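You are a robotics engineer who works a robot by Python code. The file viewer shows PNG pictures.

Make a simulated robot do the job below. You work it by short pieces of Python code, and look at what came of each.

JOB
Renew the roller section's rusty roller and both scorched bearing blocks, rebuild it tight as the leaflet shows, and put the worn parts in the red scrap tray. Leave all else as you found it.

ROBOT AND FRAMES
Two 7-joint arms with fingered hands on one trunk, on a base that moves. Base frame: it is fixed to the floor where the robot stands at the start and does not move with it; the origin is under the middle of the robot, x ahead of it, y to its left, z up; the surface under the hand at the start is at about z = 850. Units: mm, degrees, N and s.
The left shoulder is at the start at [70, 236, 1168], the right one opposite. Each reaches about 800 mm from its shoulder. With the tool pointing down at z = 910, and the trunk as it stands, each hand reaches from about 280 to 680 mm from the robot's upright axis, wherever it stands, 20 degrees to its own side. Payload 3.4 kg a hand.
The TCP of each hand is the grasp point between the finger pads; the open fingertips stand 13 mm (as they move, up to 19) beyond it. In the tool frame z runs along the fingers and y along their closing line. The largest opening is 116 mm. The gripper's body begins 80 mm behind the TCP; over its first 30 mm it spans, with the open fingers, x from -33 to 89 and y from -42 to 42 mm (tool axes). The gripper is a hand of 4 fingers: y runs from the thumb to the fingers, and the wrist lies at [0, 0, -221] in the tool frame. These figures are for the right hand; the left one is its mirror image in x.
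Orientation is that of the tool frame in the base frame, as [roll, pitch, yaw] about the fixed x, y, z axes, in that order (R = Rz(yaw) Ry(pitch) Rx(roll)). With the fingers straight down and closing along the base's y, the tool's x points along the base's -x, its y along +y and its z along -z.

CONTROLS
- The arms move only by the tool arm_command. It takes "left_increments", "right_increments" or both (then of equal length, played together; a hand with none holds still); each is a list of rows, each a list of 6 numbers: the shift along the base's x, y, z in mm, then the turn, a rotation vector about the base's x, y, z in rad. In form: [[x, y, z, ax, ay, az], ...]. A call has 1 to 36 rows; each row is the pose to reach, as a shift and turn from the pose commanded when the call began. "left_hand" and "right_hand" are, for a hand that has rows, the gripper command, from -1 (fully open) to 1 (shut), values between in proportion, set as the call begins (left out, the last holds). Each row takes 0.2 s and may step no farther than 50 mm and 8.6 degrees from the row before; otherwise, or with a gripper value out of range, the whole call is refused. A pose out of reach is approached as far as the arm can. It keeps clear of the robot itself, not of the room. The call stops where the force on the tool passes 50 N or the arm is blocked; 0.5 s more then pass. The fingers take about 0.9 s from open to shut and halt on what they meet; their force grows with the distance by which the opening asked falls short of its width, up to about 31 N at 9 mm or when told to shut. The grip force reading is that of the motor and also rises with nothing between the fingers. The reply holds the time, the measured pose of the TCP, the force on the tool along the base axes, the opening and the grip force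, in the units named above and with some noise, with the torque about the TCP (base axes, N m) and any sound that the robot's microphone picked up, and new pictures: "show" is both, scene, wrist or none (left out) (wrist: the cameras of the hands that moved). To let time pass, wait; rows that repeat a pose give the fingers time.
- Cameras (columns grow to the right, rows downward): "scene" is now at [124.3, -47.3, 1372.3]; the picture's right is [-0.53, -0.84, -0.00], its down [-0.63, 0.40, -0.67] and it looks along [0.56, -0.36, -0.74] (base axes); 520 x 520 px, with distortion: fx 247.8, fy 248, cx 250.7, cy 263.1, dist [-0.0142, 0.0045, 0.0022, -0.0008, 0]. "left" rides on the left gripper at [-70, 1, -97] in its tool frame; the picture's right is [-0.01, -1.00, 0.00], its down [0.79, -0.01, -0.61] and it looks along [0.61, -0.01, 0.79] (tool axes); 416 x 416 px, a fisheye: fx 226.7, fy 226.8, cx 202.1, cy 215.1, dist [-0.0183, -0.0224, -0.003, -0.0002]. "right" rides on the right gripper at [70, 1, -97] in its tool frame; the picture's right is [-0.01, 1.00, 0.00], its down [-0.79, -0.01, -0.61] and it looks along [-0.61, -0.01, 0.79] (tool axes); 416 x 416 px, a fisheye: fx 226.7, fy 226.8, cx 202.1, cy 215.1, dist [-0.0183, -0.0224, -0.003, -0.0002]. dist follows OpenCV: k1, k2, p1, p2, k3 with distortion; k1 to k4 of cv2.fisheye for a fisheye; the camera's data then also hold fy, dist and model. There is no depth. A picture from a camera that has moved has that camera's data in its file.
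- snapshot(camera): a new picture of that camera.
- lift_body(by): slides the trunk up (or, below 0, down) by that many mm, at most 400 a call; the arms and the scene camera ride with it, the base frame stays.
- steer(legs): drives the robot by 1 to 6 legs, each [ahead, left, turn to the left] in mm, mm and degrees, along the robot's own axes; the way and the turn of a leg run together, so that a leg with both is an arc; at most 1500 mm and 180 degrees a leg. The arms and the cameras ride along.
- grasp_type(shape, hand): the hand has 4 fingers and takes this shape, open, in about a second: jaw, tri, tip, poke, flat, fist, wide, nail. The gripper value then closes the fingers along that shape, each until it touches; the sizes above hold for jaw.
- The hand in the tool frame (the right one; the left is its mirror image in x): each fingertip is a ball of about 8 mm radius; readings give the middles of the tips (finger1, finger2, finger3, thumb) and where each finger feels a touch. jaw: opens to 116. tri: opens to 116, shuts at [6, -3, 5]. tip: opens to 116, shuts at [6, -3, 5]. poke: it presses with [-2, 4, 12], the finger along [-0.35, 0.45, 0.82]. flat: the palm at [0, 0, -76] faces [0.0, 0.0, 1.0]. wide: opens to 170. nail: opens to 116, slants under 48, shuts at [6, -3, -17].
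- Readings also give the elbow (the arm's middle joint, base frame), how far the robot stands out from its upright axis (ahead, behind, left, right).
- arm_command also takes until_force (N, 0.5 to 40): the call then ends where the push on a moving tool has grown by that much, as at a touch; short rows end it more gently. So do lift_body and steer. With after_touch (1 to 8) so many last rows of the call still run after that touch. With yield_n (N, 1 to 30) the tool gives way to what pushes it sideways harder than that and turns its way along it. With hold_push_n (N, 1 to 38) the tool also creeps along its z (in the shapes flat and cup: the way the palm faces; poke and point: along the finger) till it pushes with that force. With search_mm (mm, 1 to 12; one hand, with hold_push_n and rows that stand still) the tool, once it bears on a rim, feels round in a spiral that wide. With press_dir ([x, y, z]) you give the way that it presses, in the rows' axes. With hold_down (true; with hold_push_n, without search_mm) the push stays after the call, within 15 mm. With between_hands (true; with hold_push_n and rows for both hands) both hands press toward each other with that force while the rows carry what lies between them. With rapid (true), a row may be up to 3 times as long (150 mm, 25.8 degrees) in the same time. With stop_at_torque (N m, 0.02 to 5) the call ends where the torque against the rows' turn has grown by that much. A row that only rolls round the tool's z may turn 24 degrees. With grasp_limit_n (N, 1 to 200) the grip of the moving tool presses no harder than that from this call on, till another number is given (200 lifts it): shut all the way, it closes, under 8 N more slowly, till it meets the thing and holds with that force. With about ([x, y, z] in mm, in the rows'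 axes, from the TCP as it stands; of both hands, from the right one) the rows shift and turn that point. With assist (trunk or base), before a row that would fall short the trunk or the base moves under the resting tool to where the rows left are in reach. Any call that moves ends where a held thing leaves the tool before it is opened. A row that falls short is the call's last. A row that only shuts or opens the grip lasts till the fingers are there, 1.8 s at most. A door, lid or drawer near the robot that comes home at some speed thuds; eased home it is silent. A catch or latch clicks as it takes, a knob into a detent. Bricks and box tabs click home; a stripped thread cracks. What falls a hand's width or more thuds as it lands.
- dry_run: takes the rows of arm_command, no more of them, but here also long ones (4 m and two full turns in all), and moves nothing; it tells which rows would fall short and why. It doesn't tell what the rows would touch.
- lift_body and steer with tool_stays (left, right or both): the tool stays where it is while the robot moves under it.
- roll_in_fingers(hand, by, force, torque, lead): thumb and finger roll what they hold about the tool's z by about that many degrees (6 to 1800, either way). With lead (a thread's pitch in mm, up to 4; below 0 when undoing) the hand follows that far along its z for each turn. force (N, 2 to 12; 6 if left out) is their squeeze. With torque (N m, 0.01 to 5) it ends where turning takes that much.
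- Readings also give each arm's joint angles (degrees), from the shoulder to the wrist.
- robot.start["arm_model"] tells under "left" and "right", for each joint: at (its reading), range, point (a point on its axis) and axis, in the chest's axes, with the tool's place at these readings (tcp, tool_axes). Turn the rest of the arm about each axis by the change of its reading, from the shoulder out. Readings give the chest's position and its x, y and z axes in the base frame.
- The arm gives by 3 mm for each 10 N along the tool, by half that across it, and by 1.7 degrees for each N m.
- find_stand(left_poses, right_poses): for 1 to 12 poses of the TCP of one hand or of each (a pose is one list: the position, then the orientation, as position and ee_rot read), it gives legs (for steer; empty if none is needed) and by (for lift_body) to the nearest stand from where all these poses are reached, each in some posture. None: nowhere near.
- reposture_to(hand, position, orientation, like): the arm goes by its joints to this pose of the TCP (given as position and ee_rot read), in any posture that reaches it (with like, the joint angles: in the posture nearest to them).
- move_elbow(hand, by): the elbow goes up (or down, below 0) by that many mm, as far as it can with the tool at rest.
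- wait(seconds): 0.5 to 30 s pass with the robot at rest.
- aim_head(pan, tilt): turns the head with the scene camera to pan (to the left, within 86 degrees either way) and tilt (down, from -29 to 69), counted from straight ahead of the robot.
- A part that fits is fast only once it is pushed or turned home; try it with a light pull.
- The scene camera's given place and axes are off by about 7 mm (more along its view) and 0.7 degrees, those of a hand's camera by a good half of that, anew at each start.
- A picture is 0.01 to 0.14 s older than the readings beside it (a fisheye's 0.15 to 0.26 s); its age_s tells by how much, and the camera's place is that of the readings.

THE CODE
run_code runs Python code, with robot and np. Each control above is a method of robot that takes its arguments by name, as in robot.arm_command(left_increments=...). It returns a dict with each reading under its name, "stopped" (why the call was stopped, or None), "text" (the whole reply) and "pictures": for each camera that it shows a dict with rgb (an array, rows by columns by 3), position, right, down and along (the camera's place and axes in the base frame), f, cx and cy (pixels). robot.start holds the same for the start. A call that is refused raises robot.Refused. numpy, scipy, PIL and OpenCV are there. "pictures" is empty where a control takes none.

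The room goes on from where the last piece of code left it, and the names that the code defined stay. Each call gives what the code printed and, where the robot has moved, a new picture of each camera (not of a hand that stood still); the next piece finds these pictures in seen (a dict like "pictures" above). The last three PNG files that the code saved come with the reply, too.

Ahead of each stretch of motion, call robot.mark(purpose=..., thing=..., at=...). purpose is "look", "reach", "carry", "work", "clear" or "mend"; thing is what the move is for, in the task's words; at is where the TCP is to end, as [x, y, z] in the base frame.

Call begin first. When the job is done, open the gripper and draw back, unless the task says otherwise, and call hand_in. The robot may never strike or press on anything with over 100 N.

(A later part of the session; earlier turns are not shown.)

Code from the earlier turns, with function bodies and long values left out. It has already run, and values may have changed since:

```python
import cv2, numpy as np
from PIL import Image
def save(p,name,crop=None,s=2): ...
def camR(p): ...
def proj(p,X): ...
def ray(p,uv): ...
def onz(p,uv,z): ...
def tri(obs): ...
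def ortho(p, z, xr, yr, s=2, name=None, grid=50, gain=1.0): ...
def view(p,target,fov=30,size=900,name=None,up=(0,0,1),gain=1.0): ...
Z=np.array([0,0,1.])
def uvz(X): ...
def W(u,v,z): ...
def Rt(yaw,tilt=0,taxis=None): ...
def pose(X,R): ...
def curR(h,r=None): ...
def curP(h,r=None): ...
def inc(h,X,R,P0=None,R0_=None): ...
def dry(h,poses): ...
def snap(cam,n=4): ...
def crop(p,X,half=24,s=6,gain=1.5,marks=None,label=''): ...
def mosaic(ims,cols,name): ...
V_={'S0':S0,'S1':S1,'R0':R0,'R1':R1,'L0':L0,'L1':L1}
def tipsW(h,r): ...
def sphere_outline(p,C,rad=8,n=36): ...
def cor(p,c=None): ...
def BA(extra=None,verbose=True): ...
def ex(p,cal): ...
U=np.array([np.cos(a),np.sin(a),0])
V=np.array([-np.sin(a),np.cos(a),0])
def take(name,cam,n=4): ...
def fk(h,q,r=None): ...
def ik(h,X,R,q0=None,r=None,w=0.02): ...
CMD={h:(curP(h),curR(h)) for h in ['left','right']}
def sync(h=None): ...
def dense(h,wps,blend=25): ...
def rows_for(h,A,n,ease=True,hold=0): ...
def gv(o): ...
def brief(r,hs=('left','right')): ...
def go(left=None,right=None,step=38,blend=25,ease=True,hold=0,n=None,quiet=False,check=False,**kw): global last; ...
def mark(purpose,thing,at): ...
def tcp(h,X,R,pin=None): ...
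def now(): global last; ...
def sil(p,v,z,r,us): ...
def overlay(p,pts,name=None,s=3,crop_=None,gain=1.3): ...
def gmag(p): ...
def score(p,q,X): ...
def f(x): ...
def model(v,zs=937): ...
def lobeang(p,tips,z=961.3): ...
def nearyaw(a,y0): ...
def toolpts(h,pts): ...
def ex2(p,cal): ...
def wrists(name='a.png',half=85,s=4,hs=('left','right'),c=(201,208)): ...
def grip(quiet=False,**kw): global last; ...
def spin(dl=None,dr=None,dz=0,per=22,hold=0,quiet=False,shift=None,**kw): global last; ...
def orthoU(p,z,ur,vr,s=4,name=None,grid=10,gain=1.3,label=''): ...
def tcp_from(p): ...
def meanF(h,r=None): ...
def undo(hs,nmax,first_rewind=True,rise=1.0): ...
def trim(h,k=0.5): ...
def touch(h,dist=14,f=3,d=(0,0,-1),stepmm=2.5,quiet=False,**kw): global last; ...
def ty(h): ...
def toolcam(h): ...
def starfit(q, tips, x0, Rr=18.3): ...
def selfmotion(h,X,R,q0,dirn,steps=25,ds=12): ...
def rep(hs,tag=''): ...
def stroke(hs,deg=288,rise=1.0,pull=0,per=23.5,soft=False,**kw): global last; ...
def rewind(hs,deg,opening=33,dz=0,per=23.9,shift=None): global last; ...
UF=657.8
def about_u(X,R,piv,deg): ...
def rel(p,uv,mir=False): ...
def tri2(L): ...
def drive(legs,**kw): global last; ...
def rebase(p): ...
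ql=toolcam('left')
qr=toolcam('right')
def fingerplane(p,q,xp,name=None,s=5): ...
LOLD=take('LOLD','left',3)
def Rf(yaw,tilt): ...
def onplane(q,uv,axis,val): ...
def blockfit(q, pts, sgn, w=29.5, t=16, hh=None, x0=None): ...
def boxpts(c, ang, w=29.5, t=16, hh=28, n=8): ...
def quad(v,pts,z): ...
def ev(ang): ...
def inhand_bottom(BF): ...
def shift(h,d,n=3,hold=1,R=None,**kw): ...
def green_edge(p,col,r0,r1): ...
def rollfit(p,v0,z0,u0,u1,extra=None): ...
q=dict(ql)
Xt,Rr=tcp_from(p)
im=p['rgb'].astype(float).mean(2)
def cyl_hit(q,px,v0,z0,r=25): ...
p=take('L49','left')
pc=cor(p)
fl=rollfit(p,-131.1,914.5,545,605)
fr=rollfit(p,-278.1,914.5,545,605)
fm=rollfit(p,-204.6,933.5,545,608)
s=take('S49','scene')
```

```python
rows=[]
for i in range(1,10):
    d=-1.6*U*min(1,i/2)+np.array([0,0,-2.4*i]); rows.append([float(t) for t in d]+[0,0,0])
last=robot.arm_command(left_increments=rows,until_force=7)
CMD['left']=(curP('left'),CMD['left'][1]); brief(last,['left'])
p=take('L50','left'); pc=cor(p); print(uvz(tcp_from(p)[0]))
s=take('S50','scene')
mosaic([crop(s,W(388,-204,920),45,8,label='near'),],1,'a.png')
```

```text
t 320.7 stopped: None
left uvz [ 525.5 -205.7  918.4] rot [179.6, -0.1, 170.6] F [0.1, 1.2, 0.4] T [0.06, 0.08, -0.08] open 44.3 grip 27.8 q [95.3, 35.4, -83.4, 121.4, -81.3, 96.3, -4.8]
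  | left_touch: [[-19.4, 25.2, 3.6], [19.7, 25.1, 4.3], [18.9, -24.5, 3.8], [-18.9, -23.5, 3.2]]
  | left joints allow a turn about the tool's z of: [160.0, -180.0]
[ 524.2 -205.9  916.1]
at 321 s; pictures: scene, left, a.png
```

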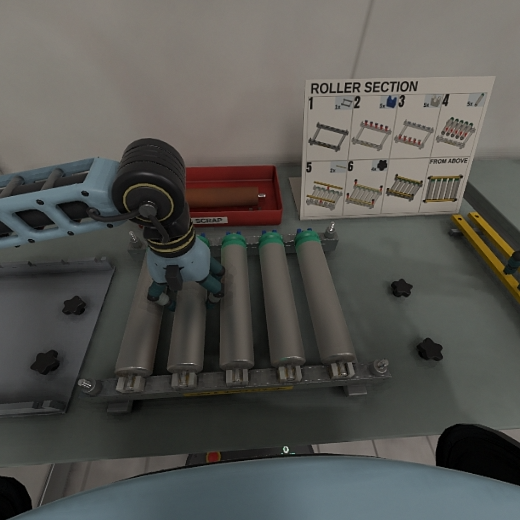

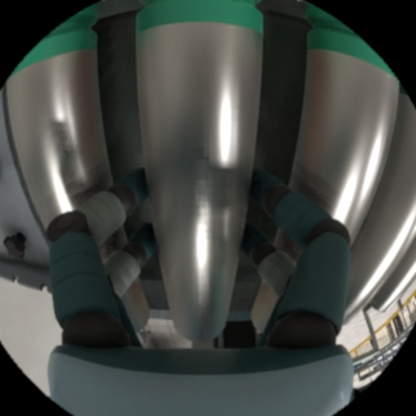

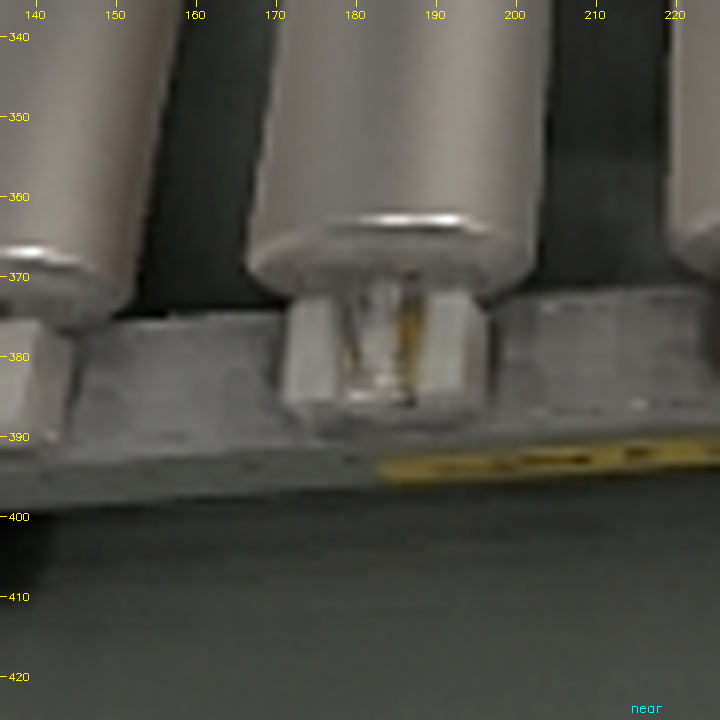

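```python
p=take('R51','right')
Image.fromarray(cv2.resize(p['rgb'],None,fx=2.4,fy=2.4,interpolation=cv2.INTER_CUBIC)).save('a.png')
print(uvz(tcp_from(p)[0]),tcp_from(p)[1].as_euler('xyz',degrees=True),uvz(CMD['right'][0]))
print([k for k in V_.keys()])
for k in ['R21','R22','R23']:
    if k in V_: print(k,V_[k]['cam'],uvz(tcp_from(V_[k])[0]),tcp_from(V_[k])[1].as_euler('xyz',degrees=True))
mosaic([cv2.resize(V_[k]['rgb'],None,fx=1.6,fy=1.6,interpolation=cv2.INTER_CUBIC) for k in ('R21','L21')],2,'b.png')
Image.fromarray(cv2.resize(V_['S21']['rgb'],None,fx=2,fy=2,interpolation=cv2.INTER_CUBIC)).save('c.png')
```

```text
[ 523.2 -831.5  912.7] [-179.87592514   -0.23928053   -9.10577587] [ 526. -831.  912.]
['S0', 'S1', 'R0', 'R1', 'L0', 'L1', 'S2', 'R2', 'L2', 'R3', 'L3', 'S3', 'R4', 'L4', 'S4', 'R5', 'L5', 'R6', 'L6', 'S6', 'R7', 'L7', 'S7', 'R8', 'L8', 'S8', 'L9', 'R9', 'S9', 'R10', 'S10', 'R11', 'S11', 'R12', 'S12', 'R13', 'L13', 'L14', 'R14', 'L15', 'R15', 'S15', 'S16', 'R16', 'S17', 'L17', 'R17', 'S18', 'R18', 'L18', 'R19', 'L20', 'R20', 'S20', 'S21', 'L21', 'R21', 'L22', 'R22', 'S22', 'R23', 'R24', 'LOLD', 'LOLD2', 'SOLD', 'L25', 'S25', 'L26', 'R26', 'S26', 'L27', 'R27', 'L28', 'R28', 'L29', 'R29', 'L30', 'R30', 'S30', 'R31', 'L32', 'R32', 'S32', 'R33', 'R34', 'R35', 'R36', 'R37', 'R38', 'R39', 'S39', 'R40', 'R41', 'R42', 'R43', 'L44', 'L45', 'L46', 'S46', 'L47', 'S47', 'L48', 'S48', 'L49', 'S49', 'L50', 'S50', 'R51']
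R21 right [ 659.5 -281.9  968.9] [1.79872224e+02 1.06695680e-03 8.07377783e+01]
R22 right [ 521.9 -833.6  892.7] [-1.79863920e+02  1.46390329e-01 -9.27129361e+00]
R23 right [ 523.6 -834.1  871.9] [-1.79831307e+02  1.50127987e-01 -9.17450335e+00]
at 321 s; pictures: a.png, b.png, c.png
```

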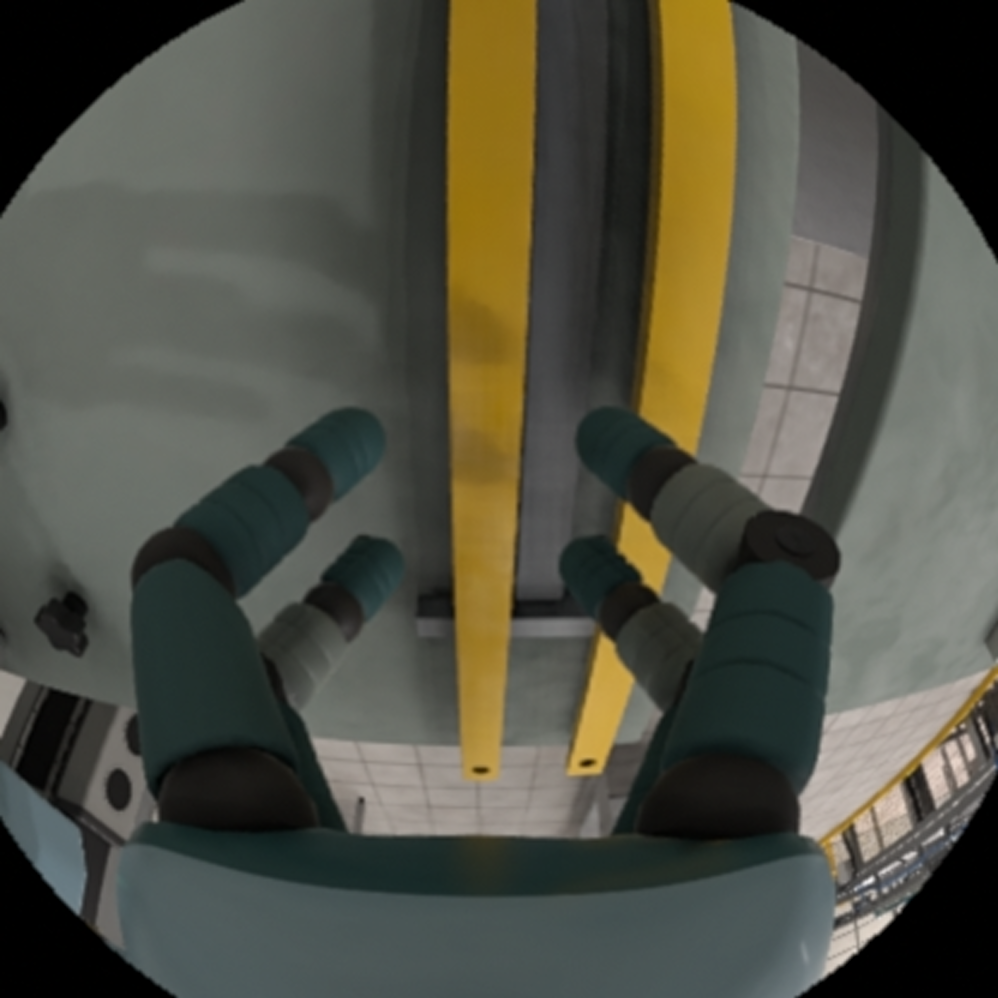

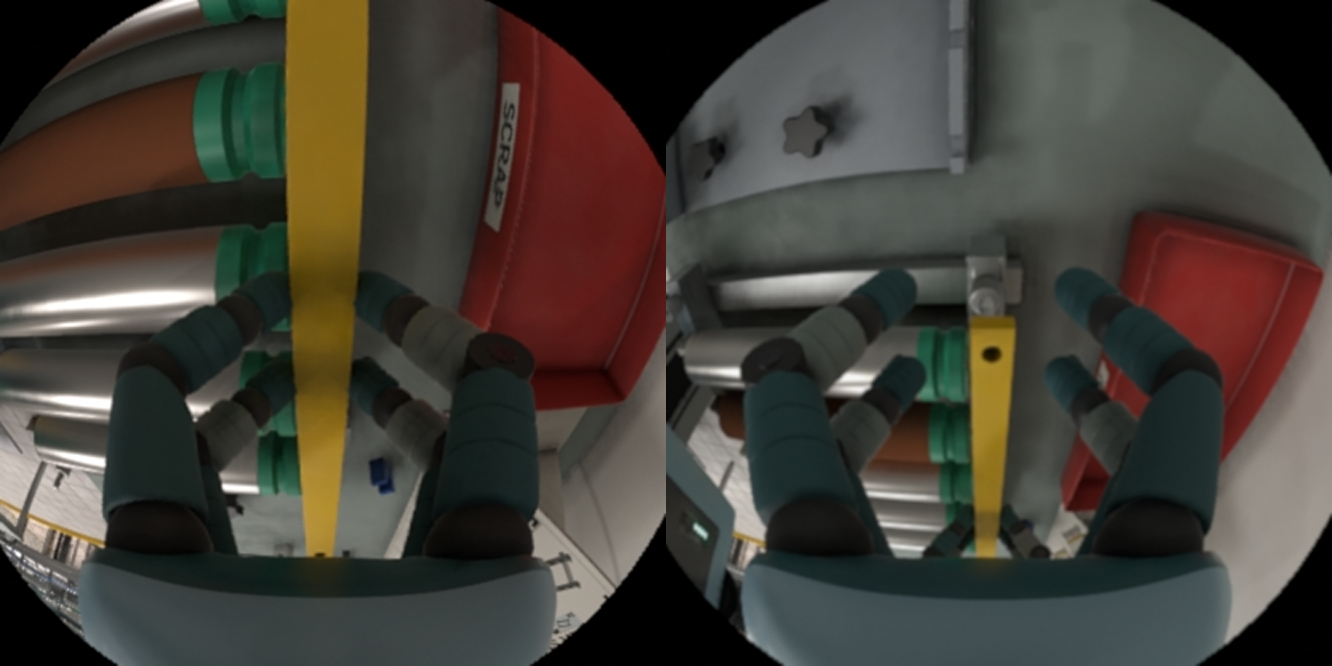

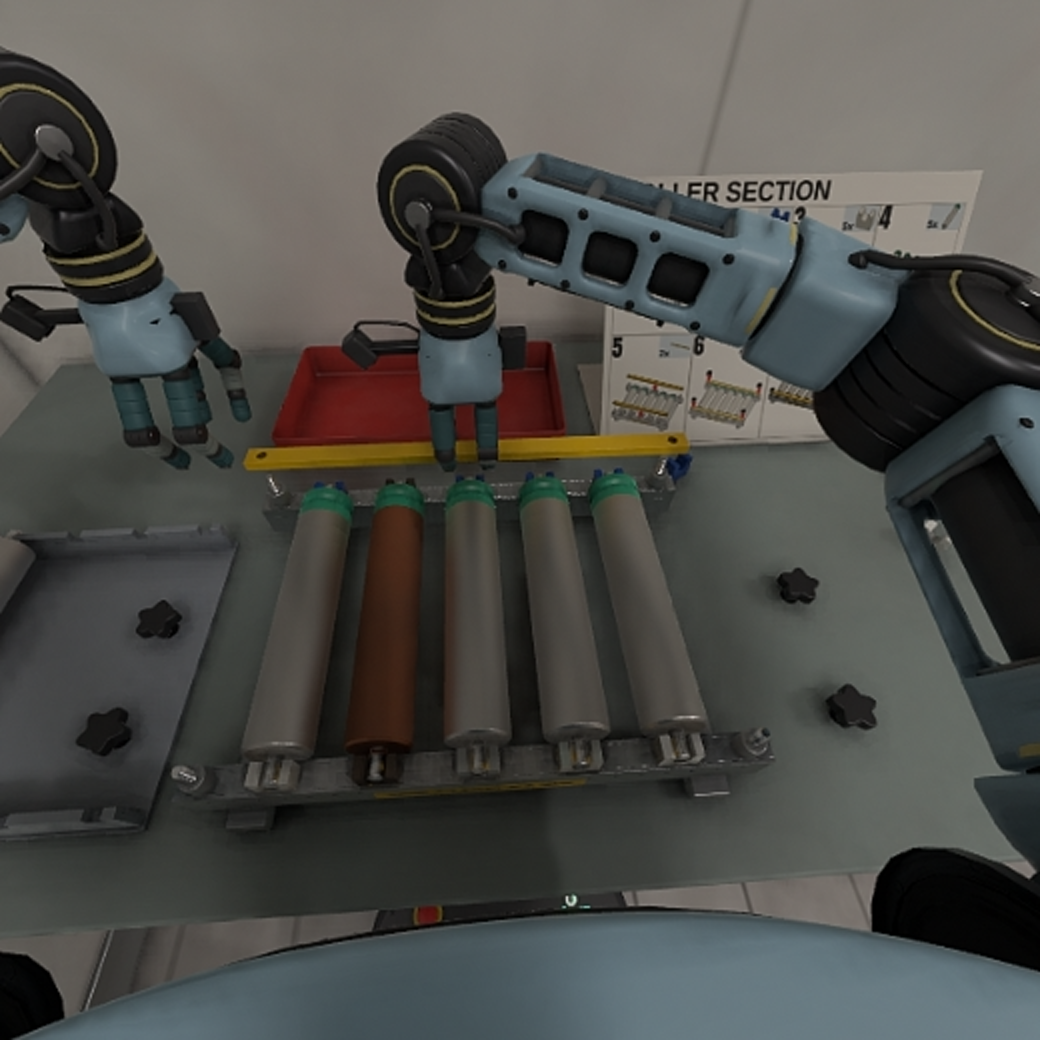

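```python
def yel(p):
    im=p['rgb'].astype(float); return (im[...,0]+im[...,1])/2-im[...,2]
def yedges(p,r,c):
    y=yel(p)[r-1:r+2].mean(0); hi=np.median(y[c-2:c+3]); th=hi/2
    a=c
    while y[a-1]>th: a-=1
    b=c
    while y[b+1]>th: b+=1
    return a-(y[a]-th)/(y[a]-y[a-1]), b+(y[b]-th)/(y[b]-y[b+1])
def toolcam(p):
    q=dict(qr if p['cam']=='right' else ql); q['rgb']=p['rgb']; return q
def stripfit(p,rows,c=202,q=None):
    q=toolcam(p) if q is None else q; out=[]
    for r in rows:
        a,b=yedges(p,r,c); c=int(round((a+b)/2))
        da,db=ray(q,(a,r)),ray(q,(b,r)); o=q['position']
        A=da/da[2]; B=db/db[2]; h=20/abs((A-B)[1]); out.append(np.r_[o+h*(A+B)/2])
    return np.array(out).round(1)
print('R21',stripfit(V_['R21'],[10,40,80,120,160,280,310,335]))
print('R51',stripfit(V_['R51'],[10,40,80,120,160,230,280,310]))
print('R23',stripfit(V_['R23'],[10,40,80,120,160,280,310,335]))
mosaic([crop(V_['R51'],(201,315),24,12),crop(V_['R21'],(201,335),24,12)],2,'a.png')
```

```text
R21 [[ 1.041e+02  1.700e+00 -1.000e-01]
 [ 8.910e+01  1.500e+00 -1.000e-01]
 [ 7.120e+01  1.300e+00  9.000e-01]
 [ 5.360e+01  1.000e+00 -4.000e-01]
 [ 3.470e+01  6.000e-01 -1.000e-01]
 [-5.420e+01 -7.000e-01 -5.000e-01]
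 [-1.023e+02 -1.300e+00  1.100e+00]
 [-1.630e+02 -2.300e+00  1.000e+00]]
R51 [[ 115.5    2.3   39.8]
 [  94.3    2.    39.7]
 [  69.     1.5   39.8]
 [  43.8    1.1   40.5]
 [  17.2    0.8   39.7]
 [ -40.5   -0.4   37.4]
 [-108.8   -1.3   39.2]
 [-169.3   -2.5   37.2]]
R23 [[ 1.040e+02  8.000e-01 -5.000e-01]
 [ 8.910e+01  6.000e-01 -3.000e-01]
 [ 7.120e+01  3.000e-01 -1.000e-01]
 [ 5.370e+01  1.000e-01 -6.000e-01]
 [ 3.470e+01 -2.000e-01 -3.000e-01]
 [-5.180e+01 -1.400e+00 -2.300e+00]
 [-1.013e+02 -2.100e+00  5.000e-01]
 [-1.569e+02 -2.800e+00 -1.500e+00]]
at 321 s; pictures: a.png
```

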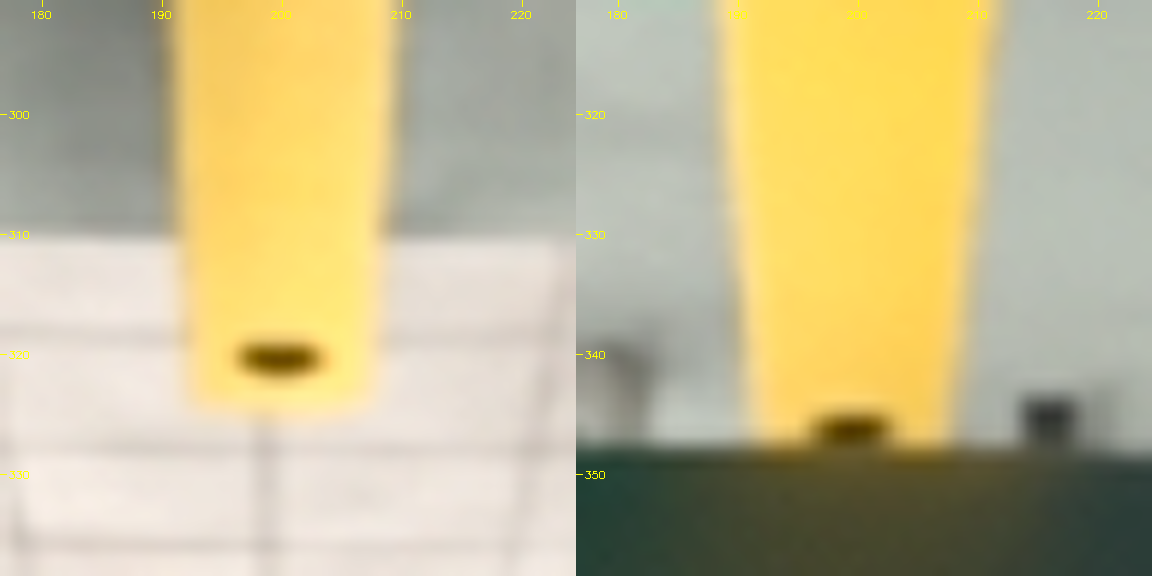

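```python
np.set_printoptions(suppress=True)
print(onz(toolcam(V_['R51']),(199.8,320.4),39.8),onz(toolcam(V_['R21']),(199.5,346.3),0))
print(uvz(tcp_from(V_['L21'])[0]),tcp_from(V_['L21'])[1].as_euler('xyz',degrees=True))
xl=CMD['left'][0]
go(left=[(xl+[0,0,55],Rt(170.8)),(W(560,-160,1005),Rt(195)),(W(UF,-45,1005),Rt(260.8))],check=True)
go(right=[(W(524,-831,872),Rt(350.8)),(W(524,-831,940),Rt(350.8)),(W(535,-700,1000),Rt(375)),(W(570,-450,1010),Rt(425)),(W(650,-280,1000),Rt(440.8)),(W(UF,-279,970),Rt(440.8))],check=True)
```

```text
[-204.48180979   -2.97449352   39.8       ] [-200.57093931   -2.95885183    0.        ]
[ 660.8  -50.  1004.7] [179.85166655   0.09431566 -99.39742949]
17 rows: ['every row is in reach']
22 rows: ['every row is in reach']
at 321 s; pictures: scene
```

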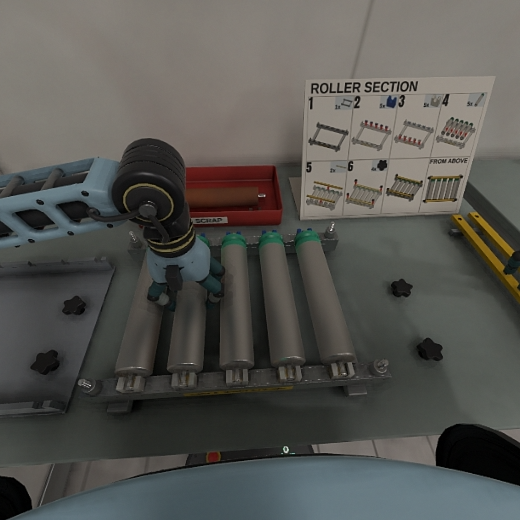

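```python
mark('clear','new roller',W(UF,-45,1005))
grip(left_hand=gv(55),quiet=True)
CMD['left']=(W(524.3,-205.6,916.5),Rt(170.7))
CMD['right']=(W(523.4,-831.3,912),Rt(350.85))
xl=CMD['left'][0]
go(left=[(xl+[0,0,50],Rt(170.8))],n=3,hold=0,quiet=True,ease=True)
mark('reach','far strip',W(523,-831.6,873.5))
go(left=[(W(545,-175,1000),Rt(187)),(W(UF,-45,1005),Rt(260.8))],right=[(W(523,-831.6,873.5),Rt(350.8))],right_hand=gv(31),left_hand=gv(45),hold=1)
p=take('R52','right'); print(stripfit(p,[10,40,80,120,160,280,310,335]))
s=take('S52','scene'); take('L52','left')
Image.fromarray(cv2.resize(s['rgb'],None,fx=2,fy=2,interpolation=cv2.INTER_CUBIC)).save('a.png')
mosaic([crop(p,(201,335),24,12),crop(V_['L52'],W(659,-78.3,940),24,12)],2,'b.png')
```

```text
!! off by 4.8 left
!! off by 3.7 right
t 327.7 stopped: None
left uvz [ 657.2  -42.9 1003.6] rot [179.3, 0.0, -99.2] F [0.2, -0.6, -0.9] T [0.0, -0.06, -0.02] open 43.8 grip 0.1 q [108.1, 47.4, -88.6, 90.6, -77.0, 104.9, 43.7]
right uvz [ 526.5 -832.1  872.6] rot [-179.8, -0.2, -9.1] F [0.2, -0.3, -0.4] T [0.02, 0.0, -0.04] open 30.3 grip 0.1 q [84.3, 102.7, -82.6, 99.6, -88.4, 91.3, -91.7]
  | left joints allow a turn about the tool's z of: [210.0, -130.0]
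  | right joints allow a turn about the tool's z of: [260.0, -80.0]
[[ 104.6   -0.1    1.5]
 [  89.3   -0.4    1.3]
 [  71.1   -0.7    1.5]
 [  53.2   -1.     1.4]
 [  33.7   -1.4    2.1]
 [ -50.9   -2.6   -2.9]
 [-101.4   -3.6    0.6]
 [-161.7   -4.6    0.4]]
at 328 s; pictures: scene, right, left, a.png, b.png
```

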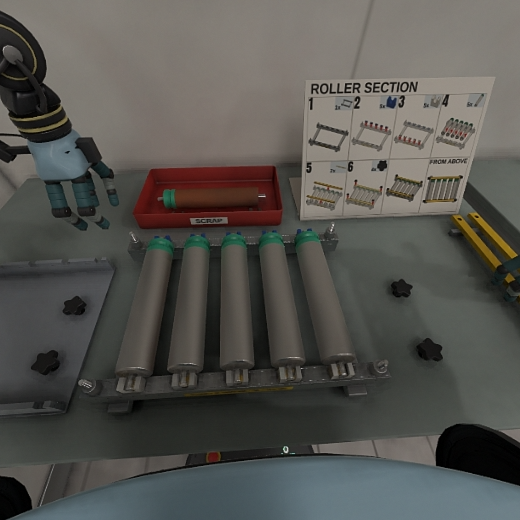

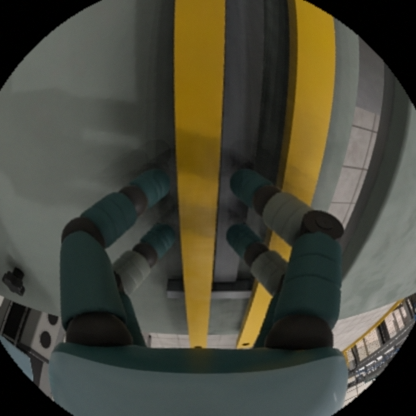

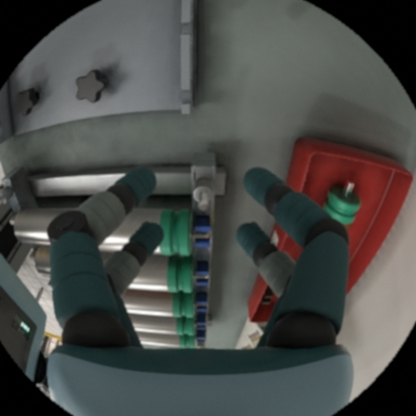

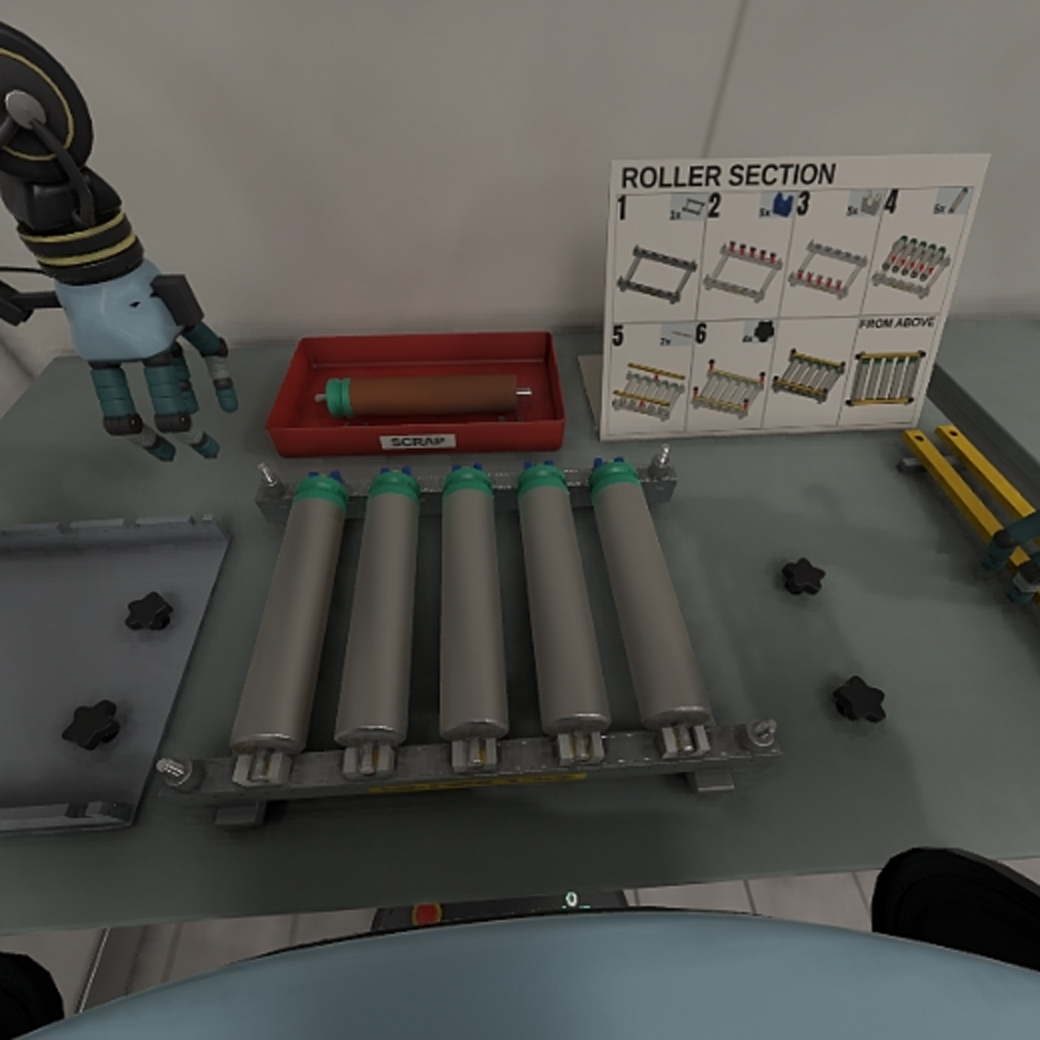

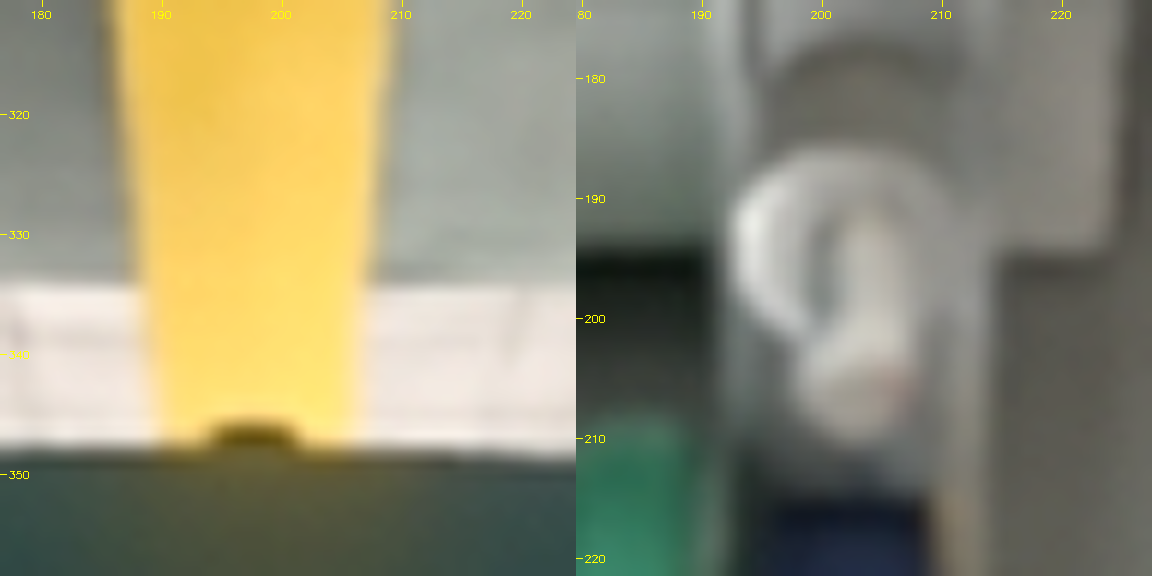

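```python
CMD['right']=(W(526.5,-832.3,873),Rt(350.85))
shift('right',-4.5*U+1.8*V,n=2,hold=0,quiet=True)
grip(right_hand=gv(8),grasp_limit_n=20)
p=take('R53','right'); print(stripfit(p,[10,40,80,120,160,280,310,335]))
mosaic([crop(p,(201,335),24,12)],1,'b.png')
```

```text
t 329.6 stopped: None
right uvz [ 521.6 -828.9  872.4] rot [-179.7, -0.2, -9.2] F [0.6, 0.6, 0.2] T [-0.03, -0.02, -0.02] open 20.1 grip 20.0 q [84.2, 103.7, -82.5, 101.1, -88.2, 91.3, -91.3]
  | left_mean force: [0.09, -0.04, -0.07]
  | right_mean force: [-0.11, 0.23, 0.48]
  | right_touch: [[18.6, 9.4, 3.3], [-18.6, 10.3, 4.2], [-18.7, -10.2, 4.6], [18.9, -10.1, 3.2]]
  | right joints allow a turn about the tool's z of: [260.0, -80.0]
[[ 104.6    1.1    1.6]
 [  89.4    1.     1.6]
 [  71.1    0.7    1.9]
 [  53.2    0.4    1.3]
 [  34.     0.1    1.4]
 [ -54.4   -1.    -0.4]
 [-101.3   -1.5    0.5]
 [-163.9   -2.4    1.3]]
at 330 s; pictures: scene, right, b.png
```

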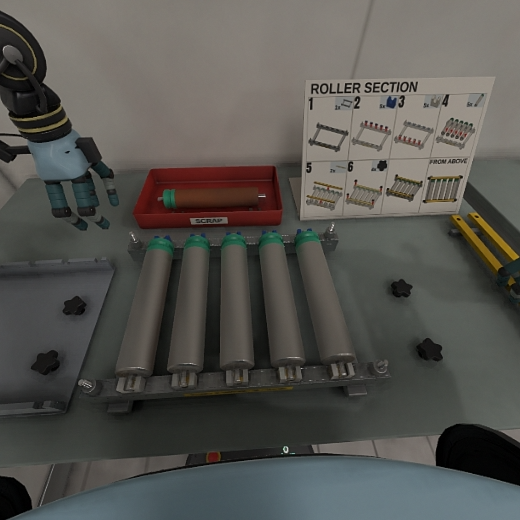

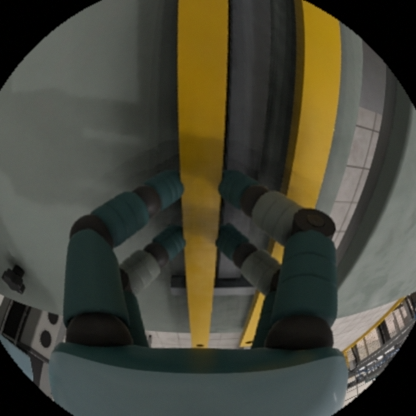

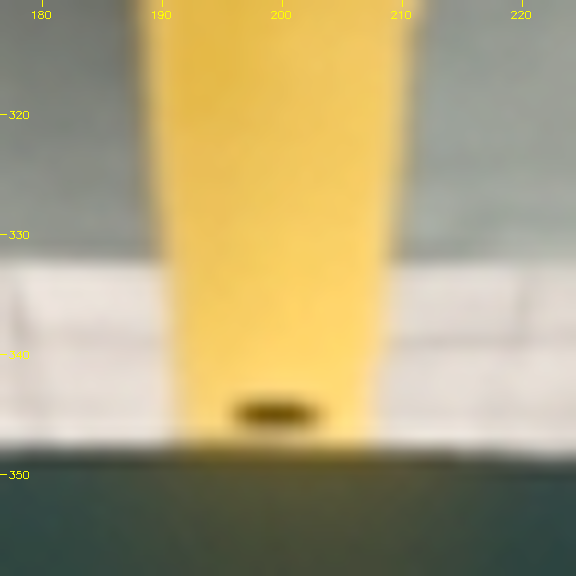

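```python
CMD['right']=(W(521.8,-829.8,872.7),Rt(350.8))
mark('carry','far strip',W(UF,-278.8,966))
go(right=[(W(522,-830,935),Rt(350.8)),(W(535,-700,985),Rt(375)),(W(580,-450,985),Rt(425)),(W(650,-310,972),Rt(439)),(W(UF,-278.8,966),Rt(440.8))],hold=1)
p=take('R54','right'); l=take('L54','left'); s=take('S54','scene'); print(stripfit(p,[10,40,80,120,160,280,310,335]))
print(uvz(tcp_from(p)[0]),uvz(tcp_from(l)[0]))
mosaic([crop(p,(201,325),30,10),crop(l,(203,210),30,10)],2,'b.png')
mosaic([crop(s,W(659,-78.3,950),20,15),crop(s,W(657.1,-479.3,950),20,15)],2,'a.png')
```

```text
t 334.9 stopped: None
right uvz [ 659.2 -278.2  967.2] rot [179.9, -0.1, 80.5] F [-0.7, -0.3, -1.9] T [-0.01, 0.02, 0.01] open 20.0 grip 20.0 q [100.0, 12.2, -82.8, 77.0, -82.6, 101.0, -112.2]
  | right_touch: [[18.6, 11.1, 4.3], [-19.3, 9.8, 2.9], [-19.2, -9.5, 2.9], [19.0, -9.7, 2.3]]
  | right joints allow a turn about the tool's z of: [290.0, -60.0]
[[ 104.7    1.4    1.9]
 [  89.5    1.2    2.4]
 [  71.1    1.     2.6]
 [  53.2    0.7    1.4]
 [  33.7    0.4    2.1]
 [ -54.3   -0.8   -0.4]
 [-102.4   -1.4    1.1]
 [-162.7   -2.2    0.9]]
[ 660.5 -281.4  967.7] [ 657.6  -42.7 1001.2]
at 335 s; pictures: scene, right, b.png, a.png
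```

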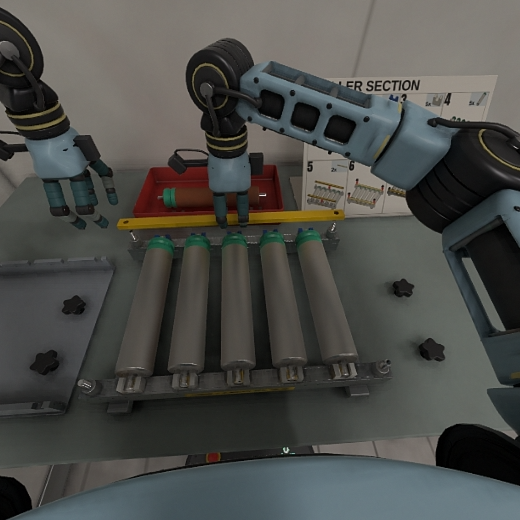

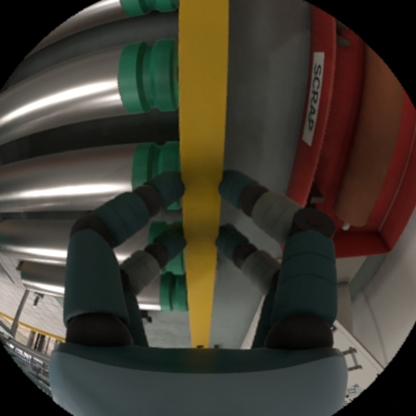

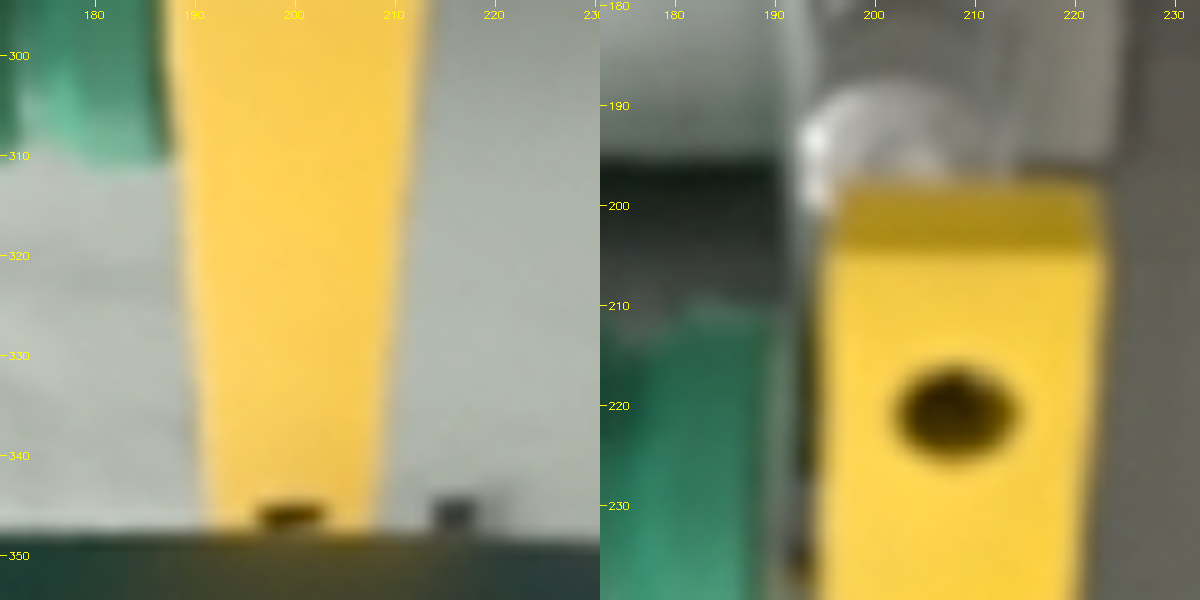

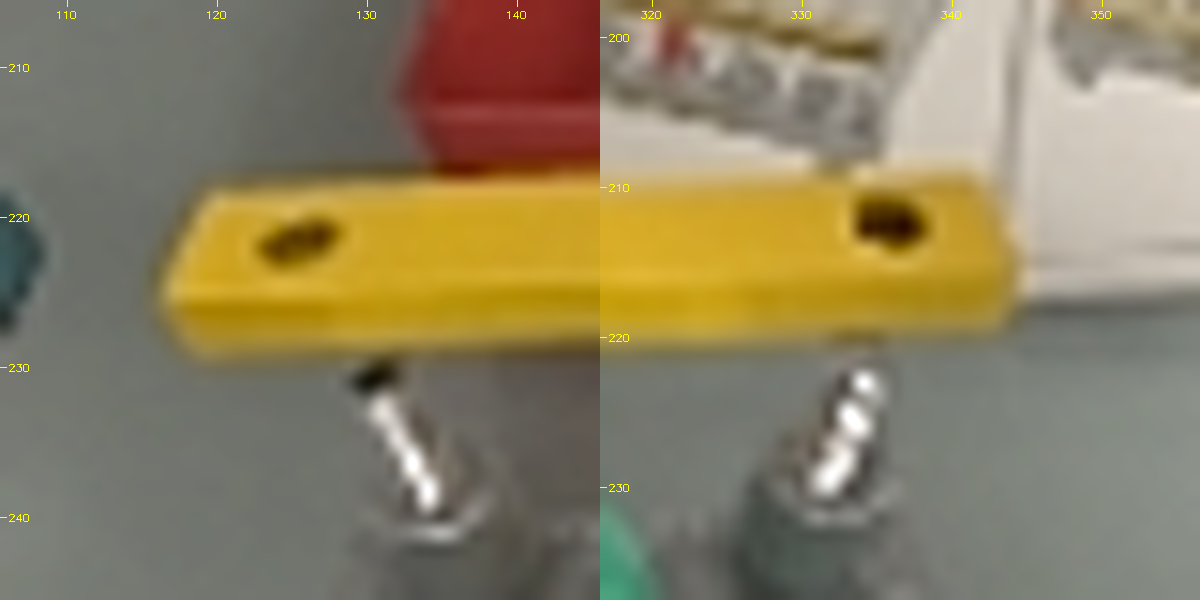

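```python
l=V_['L54']; l0=V_['L52']; s=V_['S54']; p=V_['R54']
# picture shift between L52 and L54 (fixed scene)
def pshift(a,b,box):
    x0,y0,x1,y1=box; A=a['rgb'].astype(np.float32).mean(2); B=b['rgb'].astype(np.float32).mean(2)
    M=np.eye(2,3,dtype=np.float32); m=np.zeros(A.shape,np.uint8); m[y0:y1,x0:x1]=255
    cc,M=cv2.findTransformECC(A[y0:y1,x0:x1].copy(),B[y0:y1,x0:x1].copy(),M,cv2.MOTION_TRANSLATION,(3,100,1e-6),None,1)
    return M[:,2],cc
print(pshift(l0,l,(175,140,235,192)))
q=cor(l0); sh=pshift(l0,l,(175,140,235,192))[0]
print('post',uvz(onz(q,(202.7,194.7),924)),'tip',uvz(onz(q,(203.2,205.8),945)),'post width',uvz(onz(q,(192.6,194.7),924)),uvz(onz(q,(212.8,194.7),924)))
for z in (962,964,966,968):
    a,b=onz(q,np.array((195.2,204.8))-sh,z),onz(q,np.array((222.9,204.8))-sh,z)
    print(z,np.linalg.norm(a-b).round(2),'hole',uvz(onz(q,np.array((207.9,220.8))-sh,z)))
qq=dict(q); qq['rgb']=l['rgb']
pts=[]
c=208
for r in (235,260,290,320,340):
    a,b=yedges(l,r,c); c=int((a+b)/2); pts.append(uvz(onz(q,np.array(((a+b)/2,r))-sh,965)))
print(np.array(pts))
qs=cor(s)
print('scene L hole',uvz(onz(qs,(125.4,221.7),965)),'L post',uvz(onz(qs,(134.4,238.4),924)),'L tip',uvz(onz(qs,(130.5,230.6),945)))
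print('scene R hole',uvz(onz(qs,(335.8,212.5),965)),'R post',uvz(onz(qs,(331.8,229.3),924)),'R tip',uvz(onz(qs,(334.2,221.7),945)))
im=[orthoU(l0,924,(630,690),(-420,-50),s=3,label='L52'),]
Image.fromarray(cv2.resize(l0['rgb'][150:350,150:260],None,fx=5,fy=5,interpolation=cv2.INTER_CUBIC)).save('a.png')
```

```text
(array([-0.07687979,  1.7862312 ], dtype=float32), 0.9801507331456502)
post [659.  -79.8 924. ] tip [659.5 -77.5 945. ] post width [649.8 -79.9 924. ] [668.2 -79.7 924. ]
962 20.21 hole [663.3 -77.9 962. ]
964 19.92 hole [663.3 -76.4 964. ]
966 19.62 hole [663.2 -74.8 966. ]
968 19.33 hole [663.1 -73.2 968. ]
[[ 663.2  -89.8  965. ]
 [ 662.9 -119.4  965. ]
 [ 662.2 -166.5  965. ]
 [ 661.3 -237.1  965. ]
 [ 660.3 -310.5  965. ]]
scene L hole [660.7 -78.4 965. ] L post [656.5 -81.  924. ] L tip [657.2 -81.1 945. ]
scene R hole [ 659.2 -477.8  965. ] R post [ 654.9 -479.4  924. ] R tip [ 654.9 -478.8  945. ]
at 335 s; pictures: a.png
```

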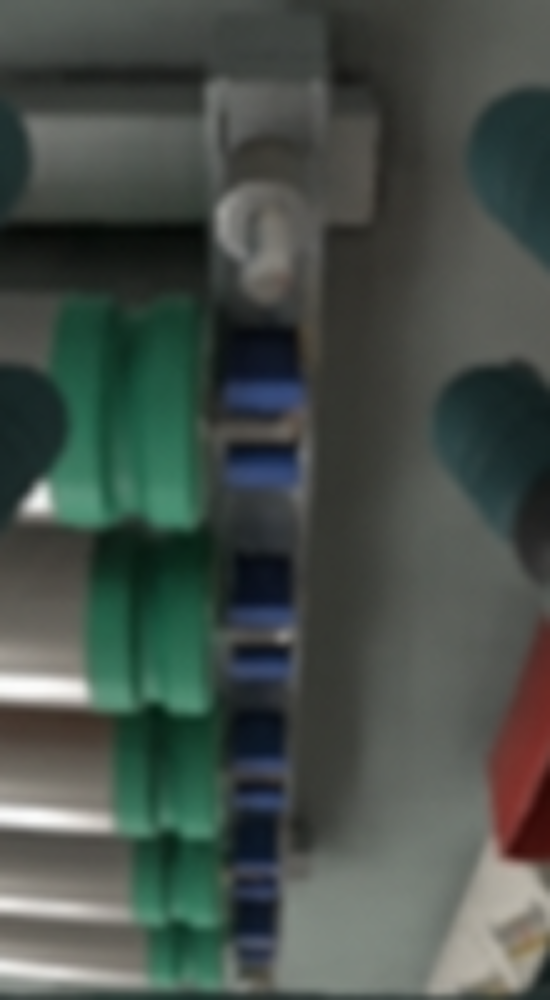

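```python
q=cor(V_['L52'])
print([uvz(onz(q,(150+c/5-.4,150+r/5-.4),922)) for c,r in [(263,395),(262,465),(261,615),(260,660),(257,775),(257,800),(256,880),(256,945)]])
shift('right',-3.8*U-2.0*V-7*Z,n=2,hold=1)
p=take('R55','right'); l=take('L55','left'); s=take('S55','scene')
print(pshift(V_['L52'],l,(175,140,235,185)))
mosaic([crop(p,(201,325),30,10),crop(l,(203,210),30,10)],2,'b.png')
mosaic([crop(s,(128,230),20,15),crop(s,(334,222),20,15)],2,'a.png')
```

```text
[array([ 658.8, -122. ,  922. ]), array([ 658.7, -142. ,  922. ]), array([ 658.8, -194.6,  922. ]), array([ 658.7, -213.9,  922. ]), array([ 658.1, -275.1,  922. ]), array([ 658.1, -291.4,  922. ]), array([ 657.9, -354.2,  922. ]), array([ 658.1, -422.2,  922. ])]
t 336.0 stopped: None
right uvz [ 654.8 -279.1  959.3] rot [179.9, 0.0, 80.5] F [0.3, 0.3, -1.8] T [0.01, -0.03, 0.03] open 20.0 grip 19.8 q [99.3, 13.1, -83.1, 79.2, -82.8, 100.3, -111.0]
  | right_touch: [[18.5, 10.5, 4.3], [-18.0, 10.3, 2.6], [-19.3, -9.7, 3.5], [19.3, -8.7, 2.8]]
  | right joints allow a turn about the tool's z of: [290.0, -60.0]
(array([-0.0450763,  1.6643277], dtype=float32), 0.97648057508566)
at 336 s; pictures: scene, right, b.png, a.png
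```

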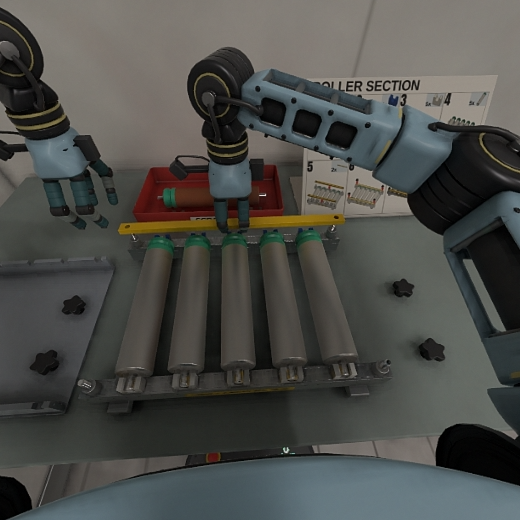

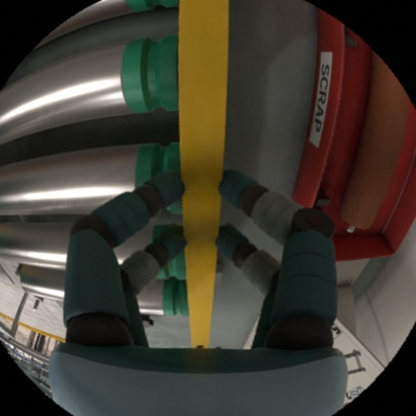

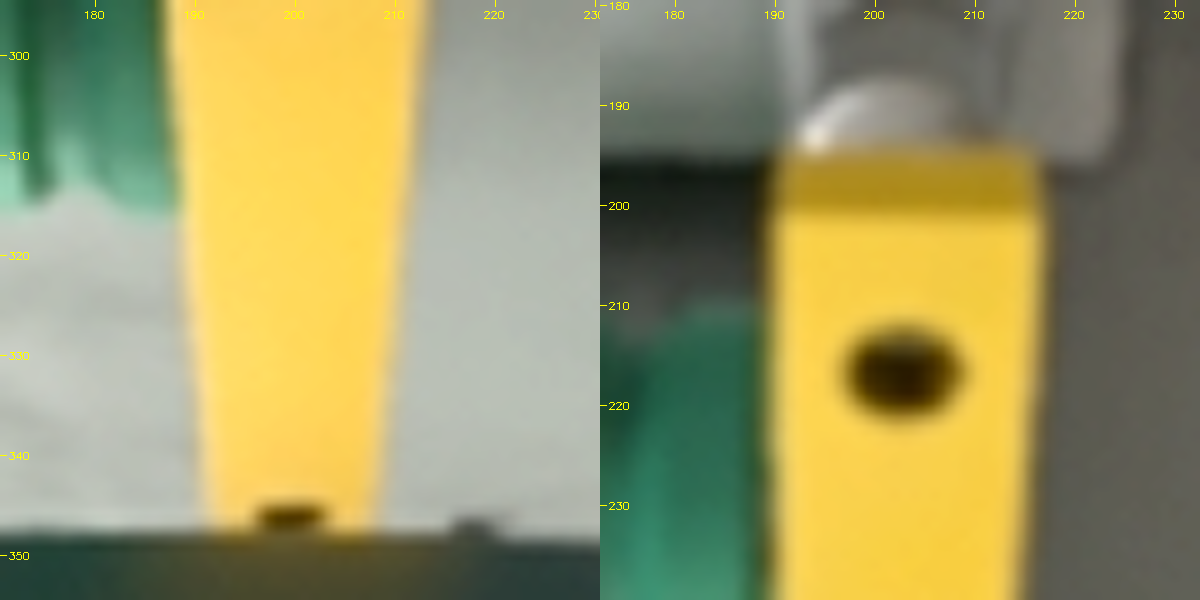

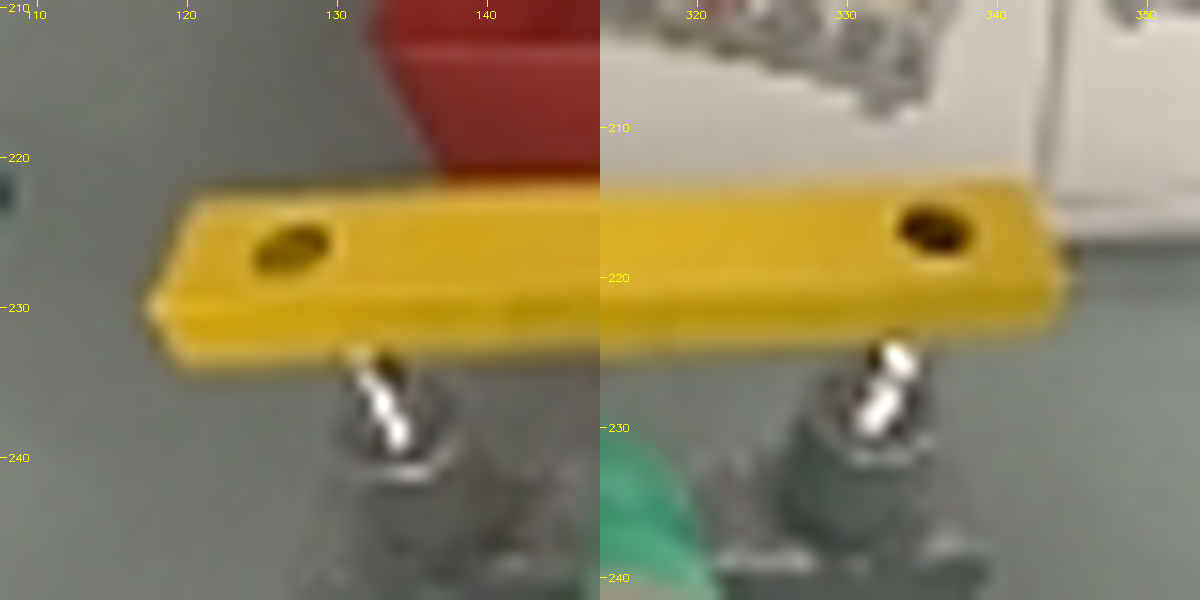

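```python
l=V_['L55']; s=V_['S55']; q=cor(V_['L52']); sh=np.array([-0.05,1.7])
a,b=yedges(l,204,203); print(a,b)
for z in (955,956,957,958):
    A,B=onz(q,np.array((a,204))-sh,z),onz(q,np.array((b,204))-sh,z)
    print(z,np.linalg.norm(A-B).round(2),'hole',uvz(onz(q,np.array((202.8,216.6))-sh,z)))
pts=[]; c=203
for r in (235,260,290,320,340):
    a,b=yedges(l,r,c); c=int((a+b)/2); pts.append(uvz(onz(q,np.array(((a+b)/2,r))-sh,957)))
print(np.array(pts))
qs=cor(s)
print('scene L hole',uvz(onz(qs,(126.9,226.2),957)),'L post',uvz(onz(qs,(134.4,238.3),924)))
print('scene R hole',uvz(onz(qs,(335.9,216.8),957)),'R post',uvz(onz(qs,(331.8,229.2),924)))
# stud axis in L52
for z in (924,930,935,940,945,948): print(z,proj(q,W(659.2,-79,z)).round(1))
```

```text
189.665625 216.72754491017963
955 20.71 hole [659.3 -79.3 955. ]
956 20.56 hole [659.3 -78.6 956. ]
957 20.42 hole [659.3 -77.8 957. ]
958 20.27 hole [659.3 -77.  958. ]
[[ 659.1  -97.1  957. ]
 [ 658.6 -128.5  957. ]
 [ 657.9 -178.5  957. ]
 [ 656.8 -253.5  957. ]
 [ 655.4 -331.5  957. ]]
scene L hole [656.9 -78.8 957. ] L post [656.8 -80.8 924. ]
scene R hole [ 655.8 -479.1  957. ] R post [ 655.1 -479.4  924. ]
924 [[202.9 194. ]]
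930 [[202.9 197.5]]
935 [[202.8 200.7]]
940 [[202.8 203.9]]
945 [[202.8 207.3]]
948 [[202.7 209.4]]
at 336 s; pictures: none, as the robot has not moved
```

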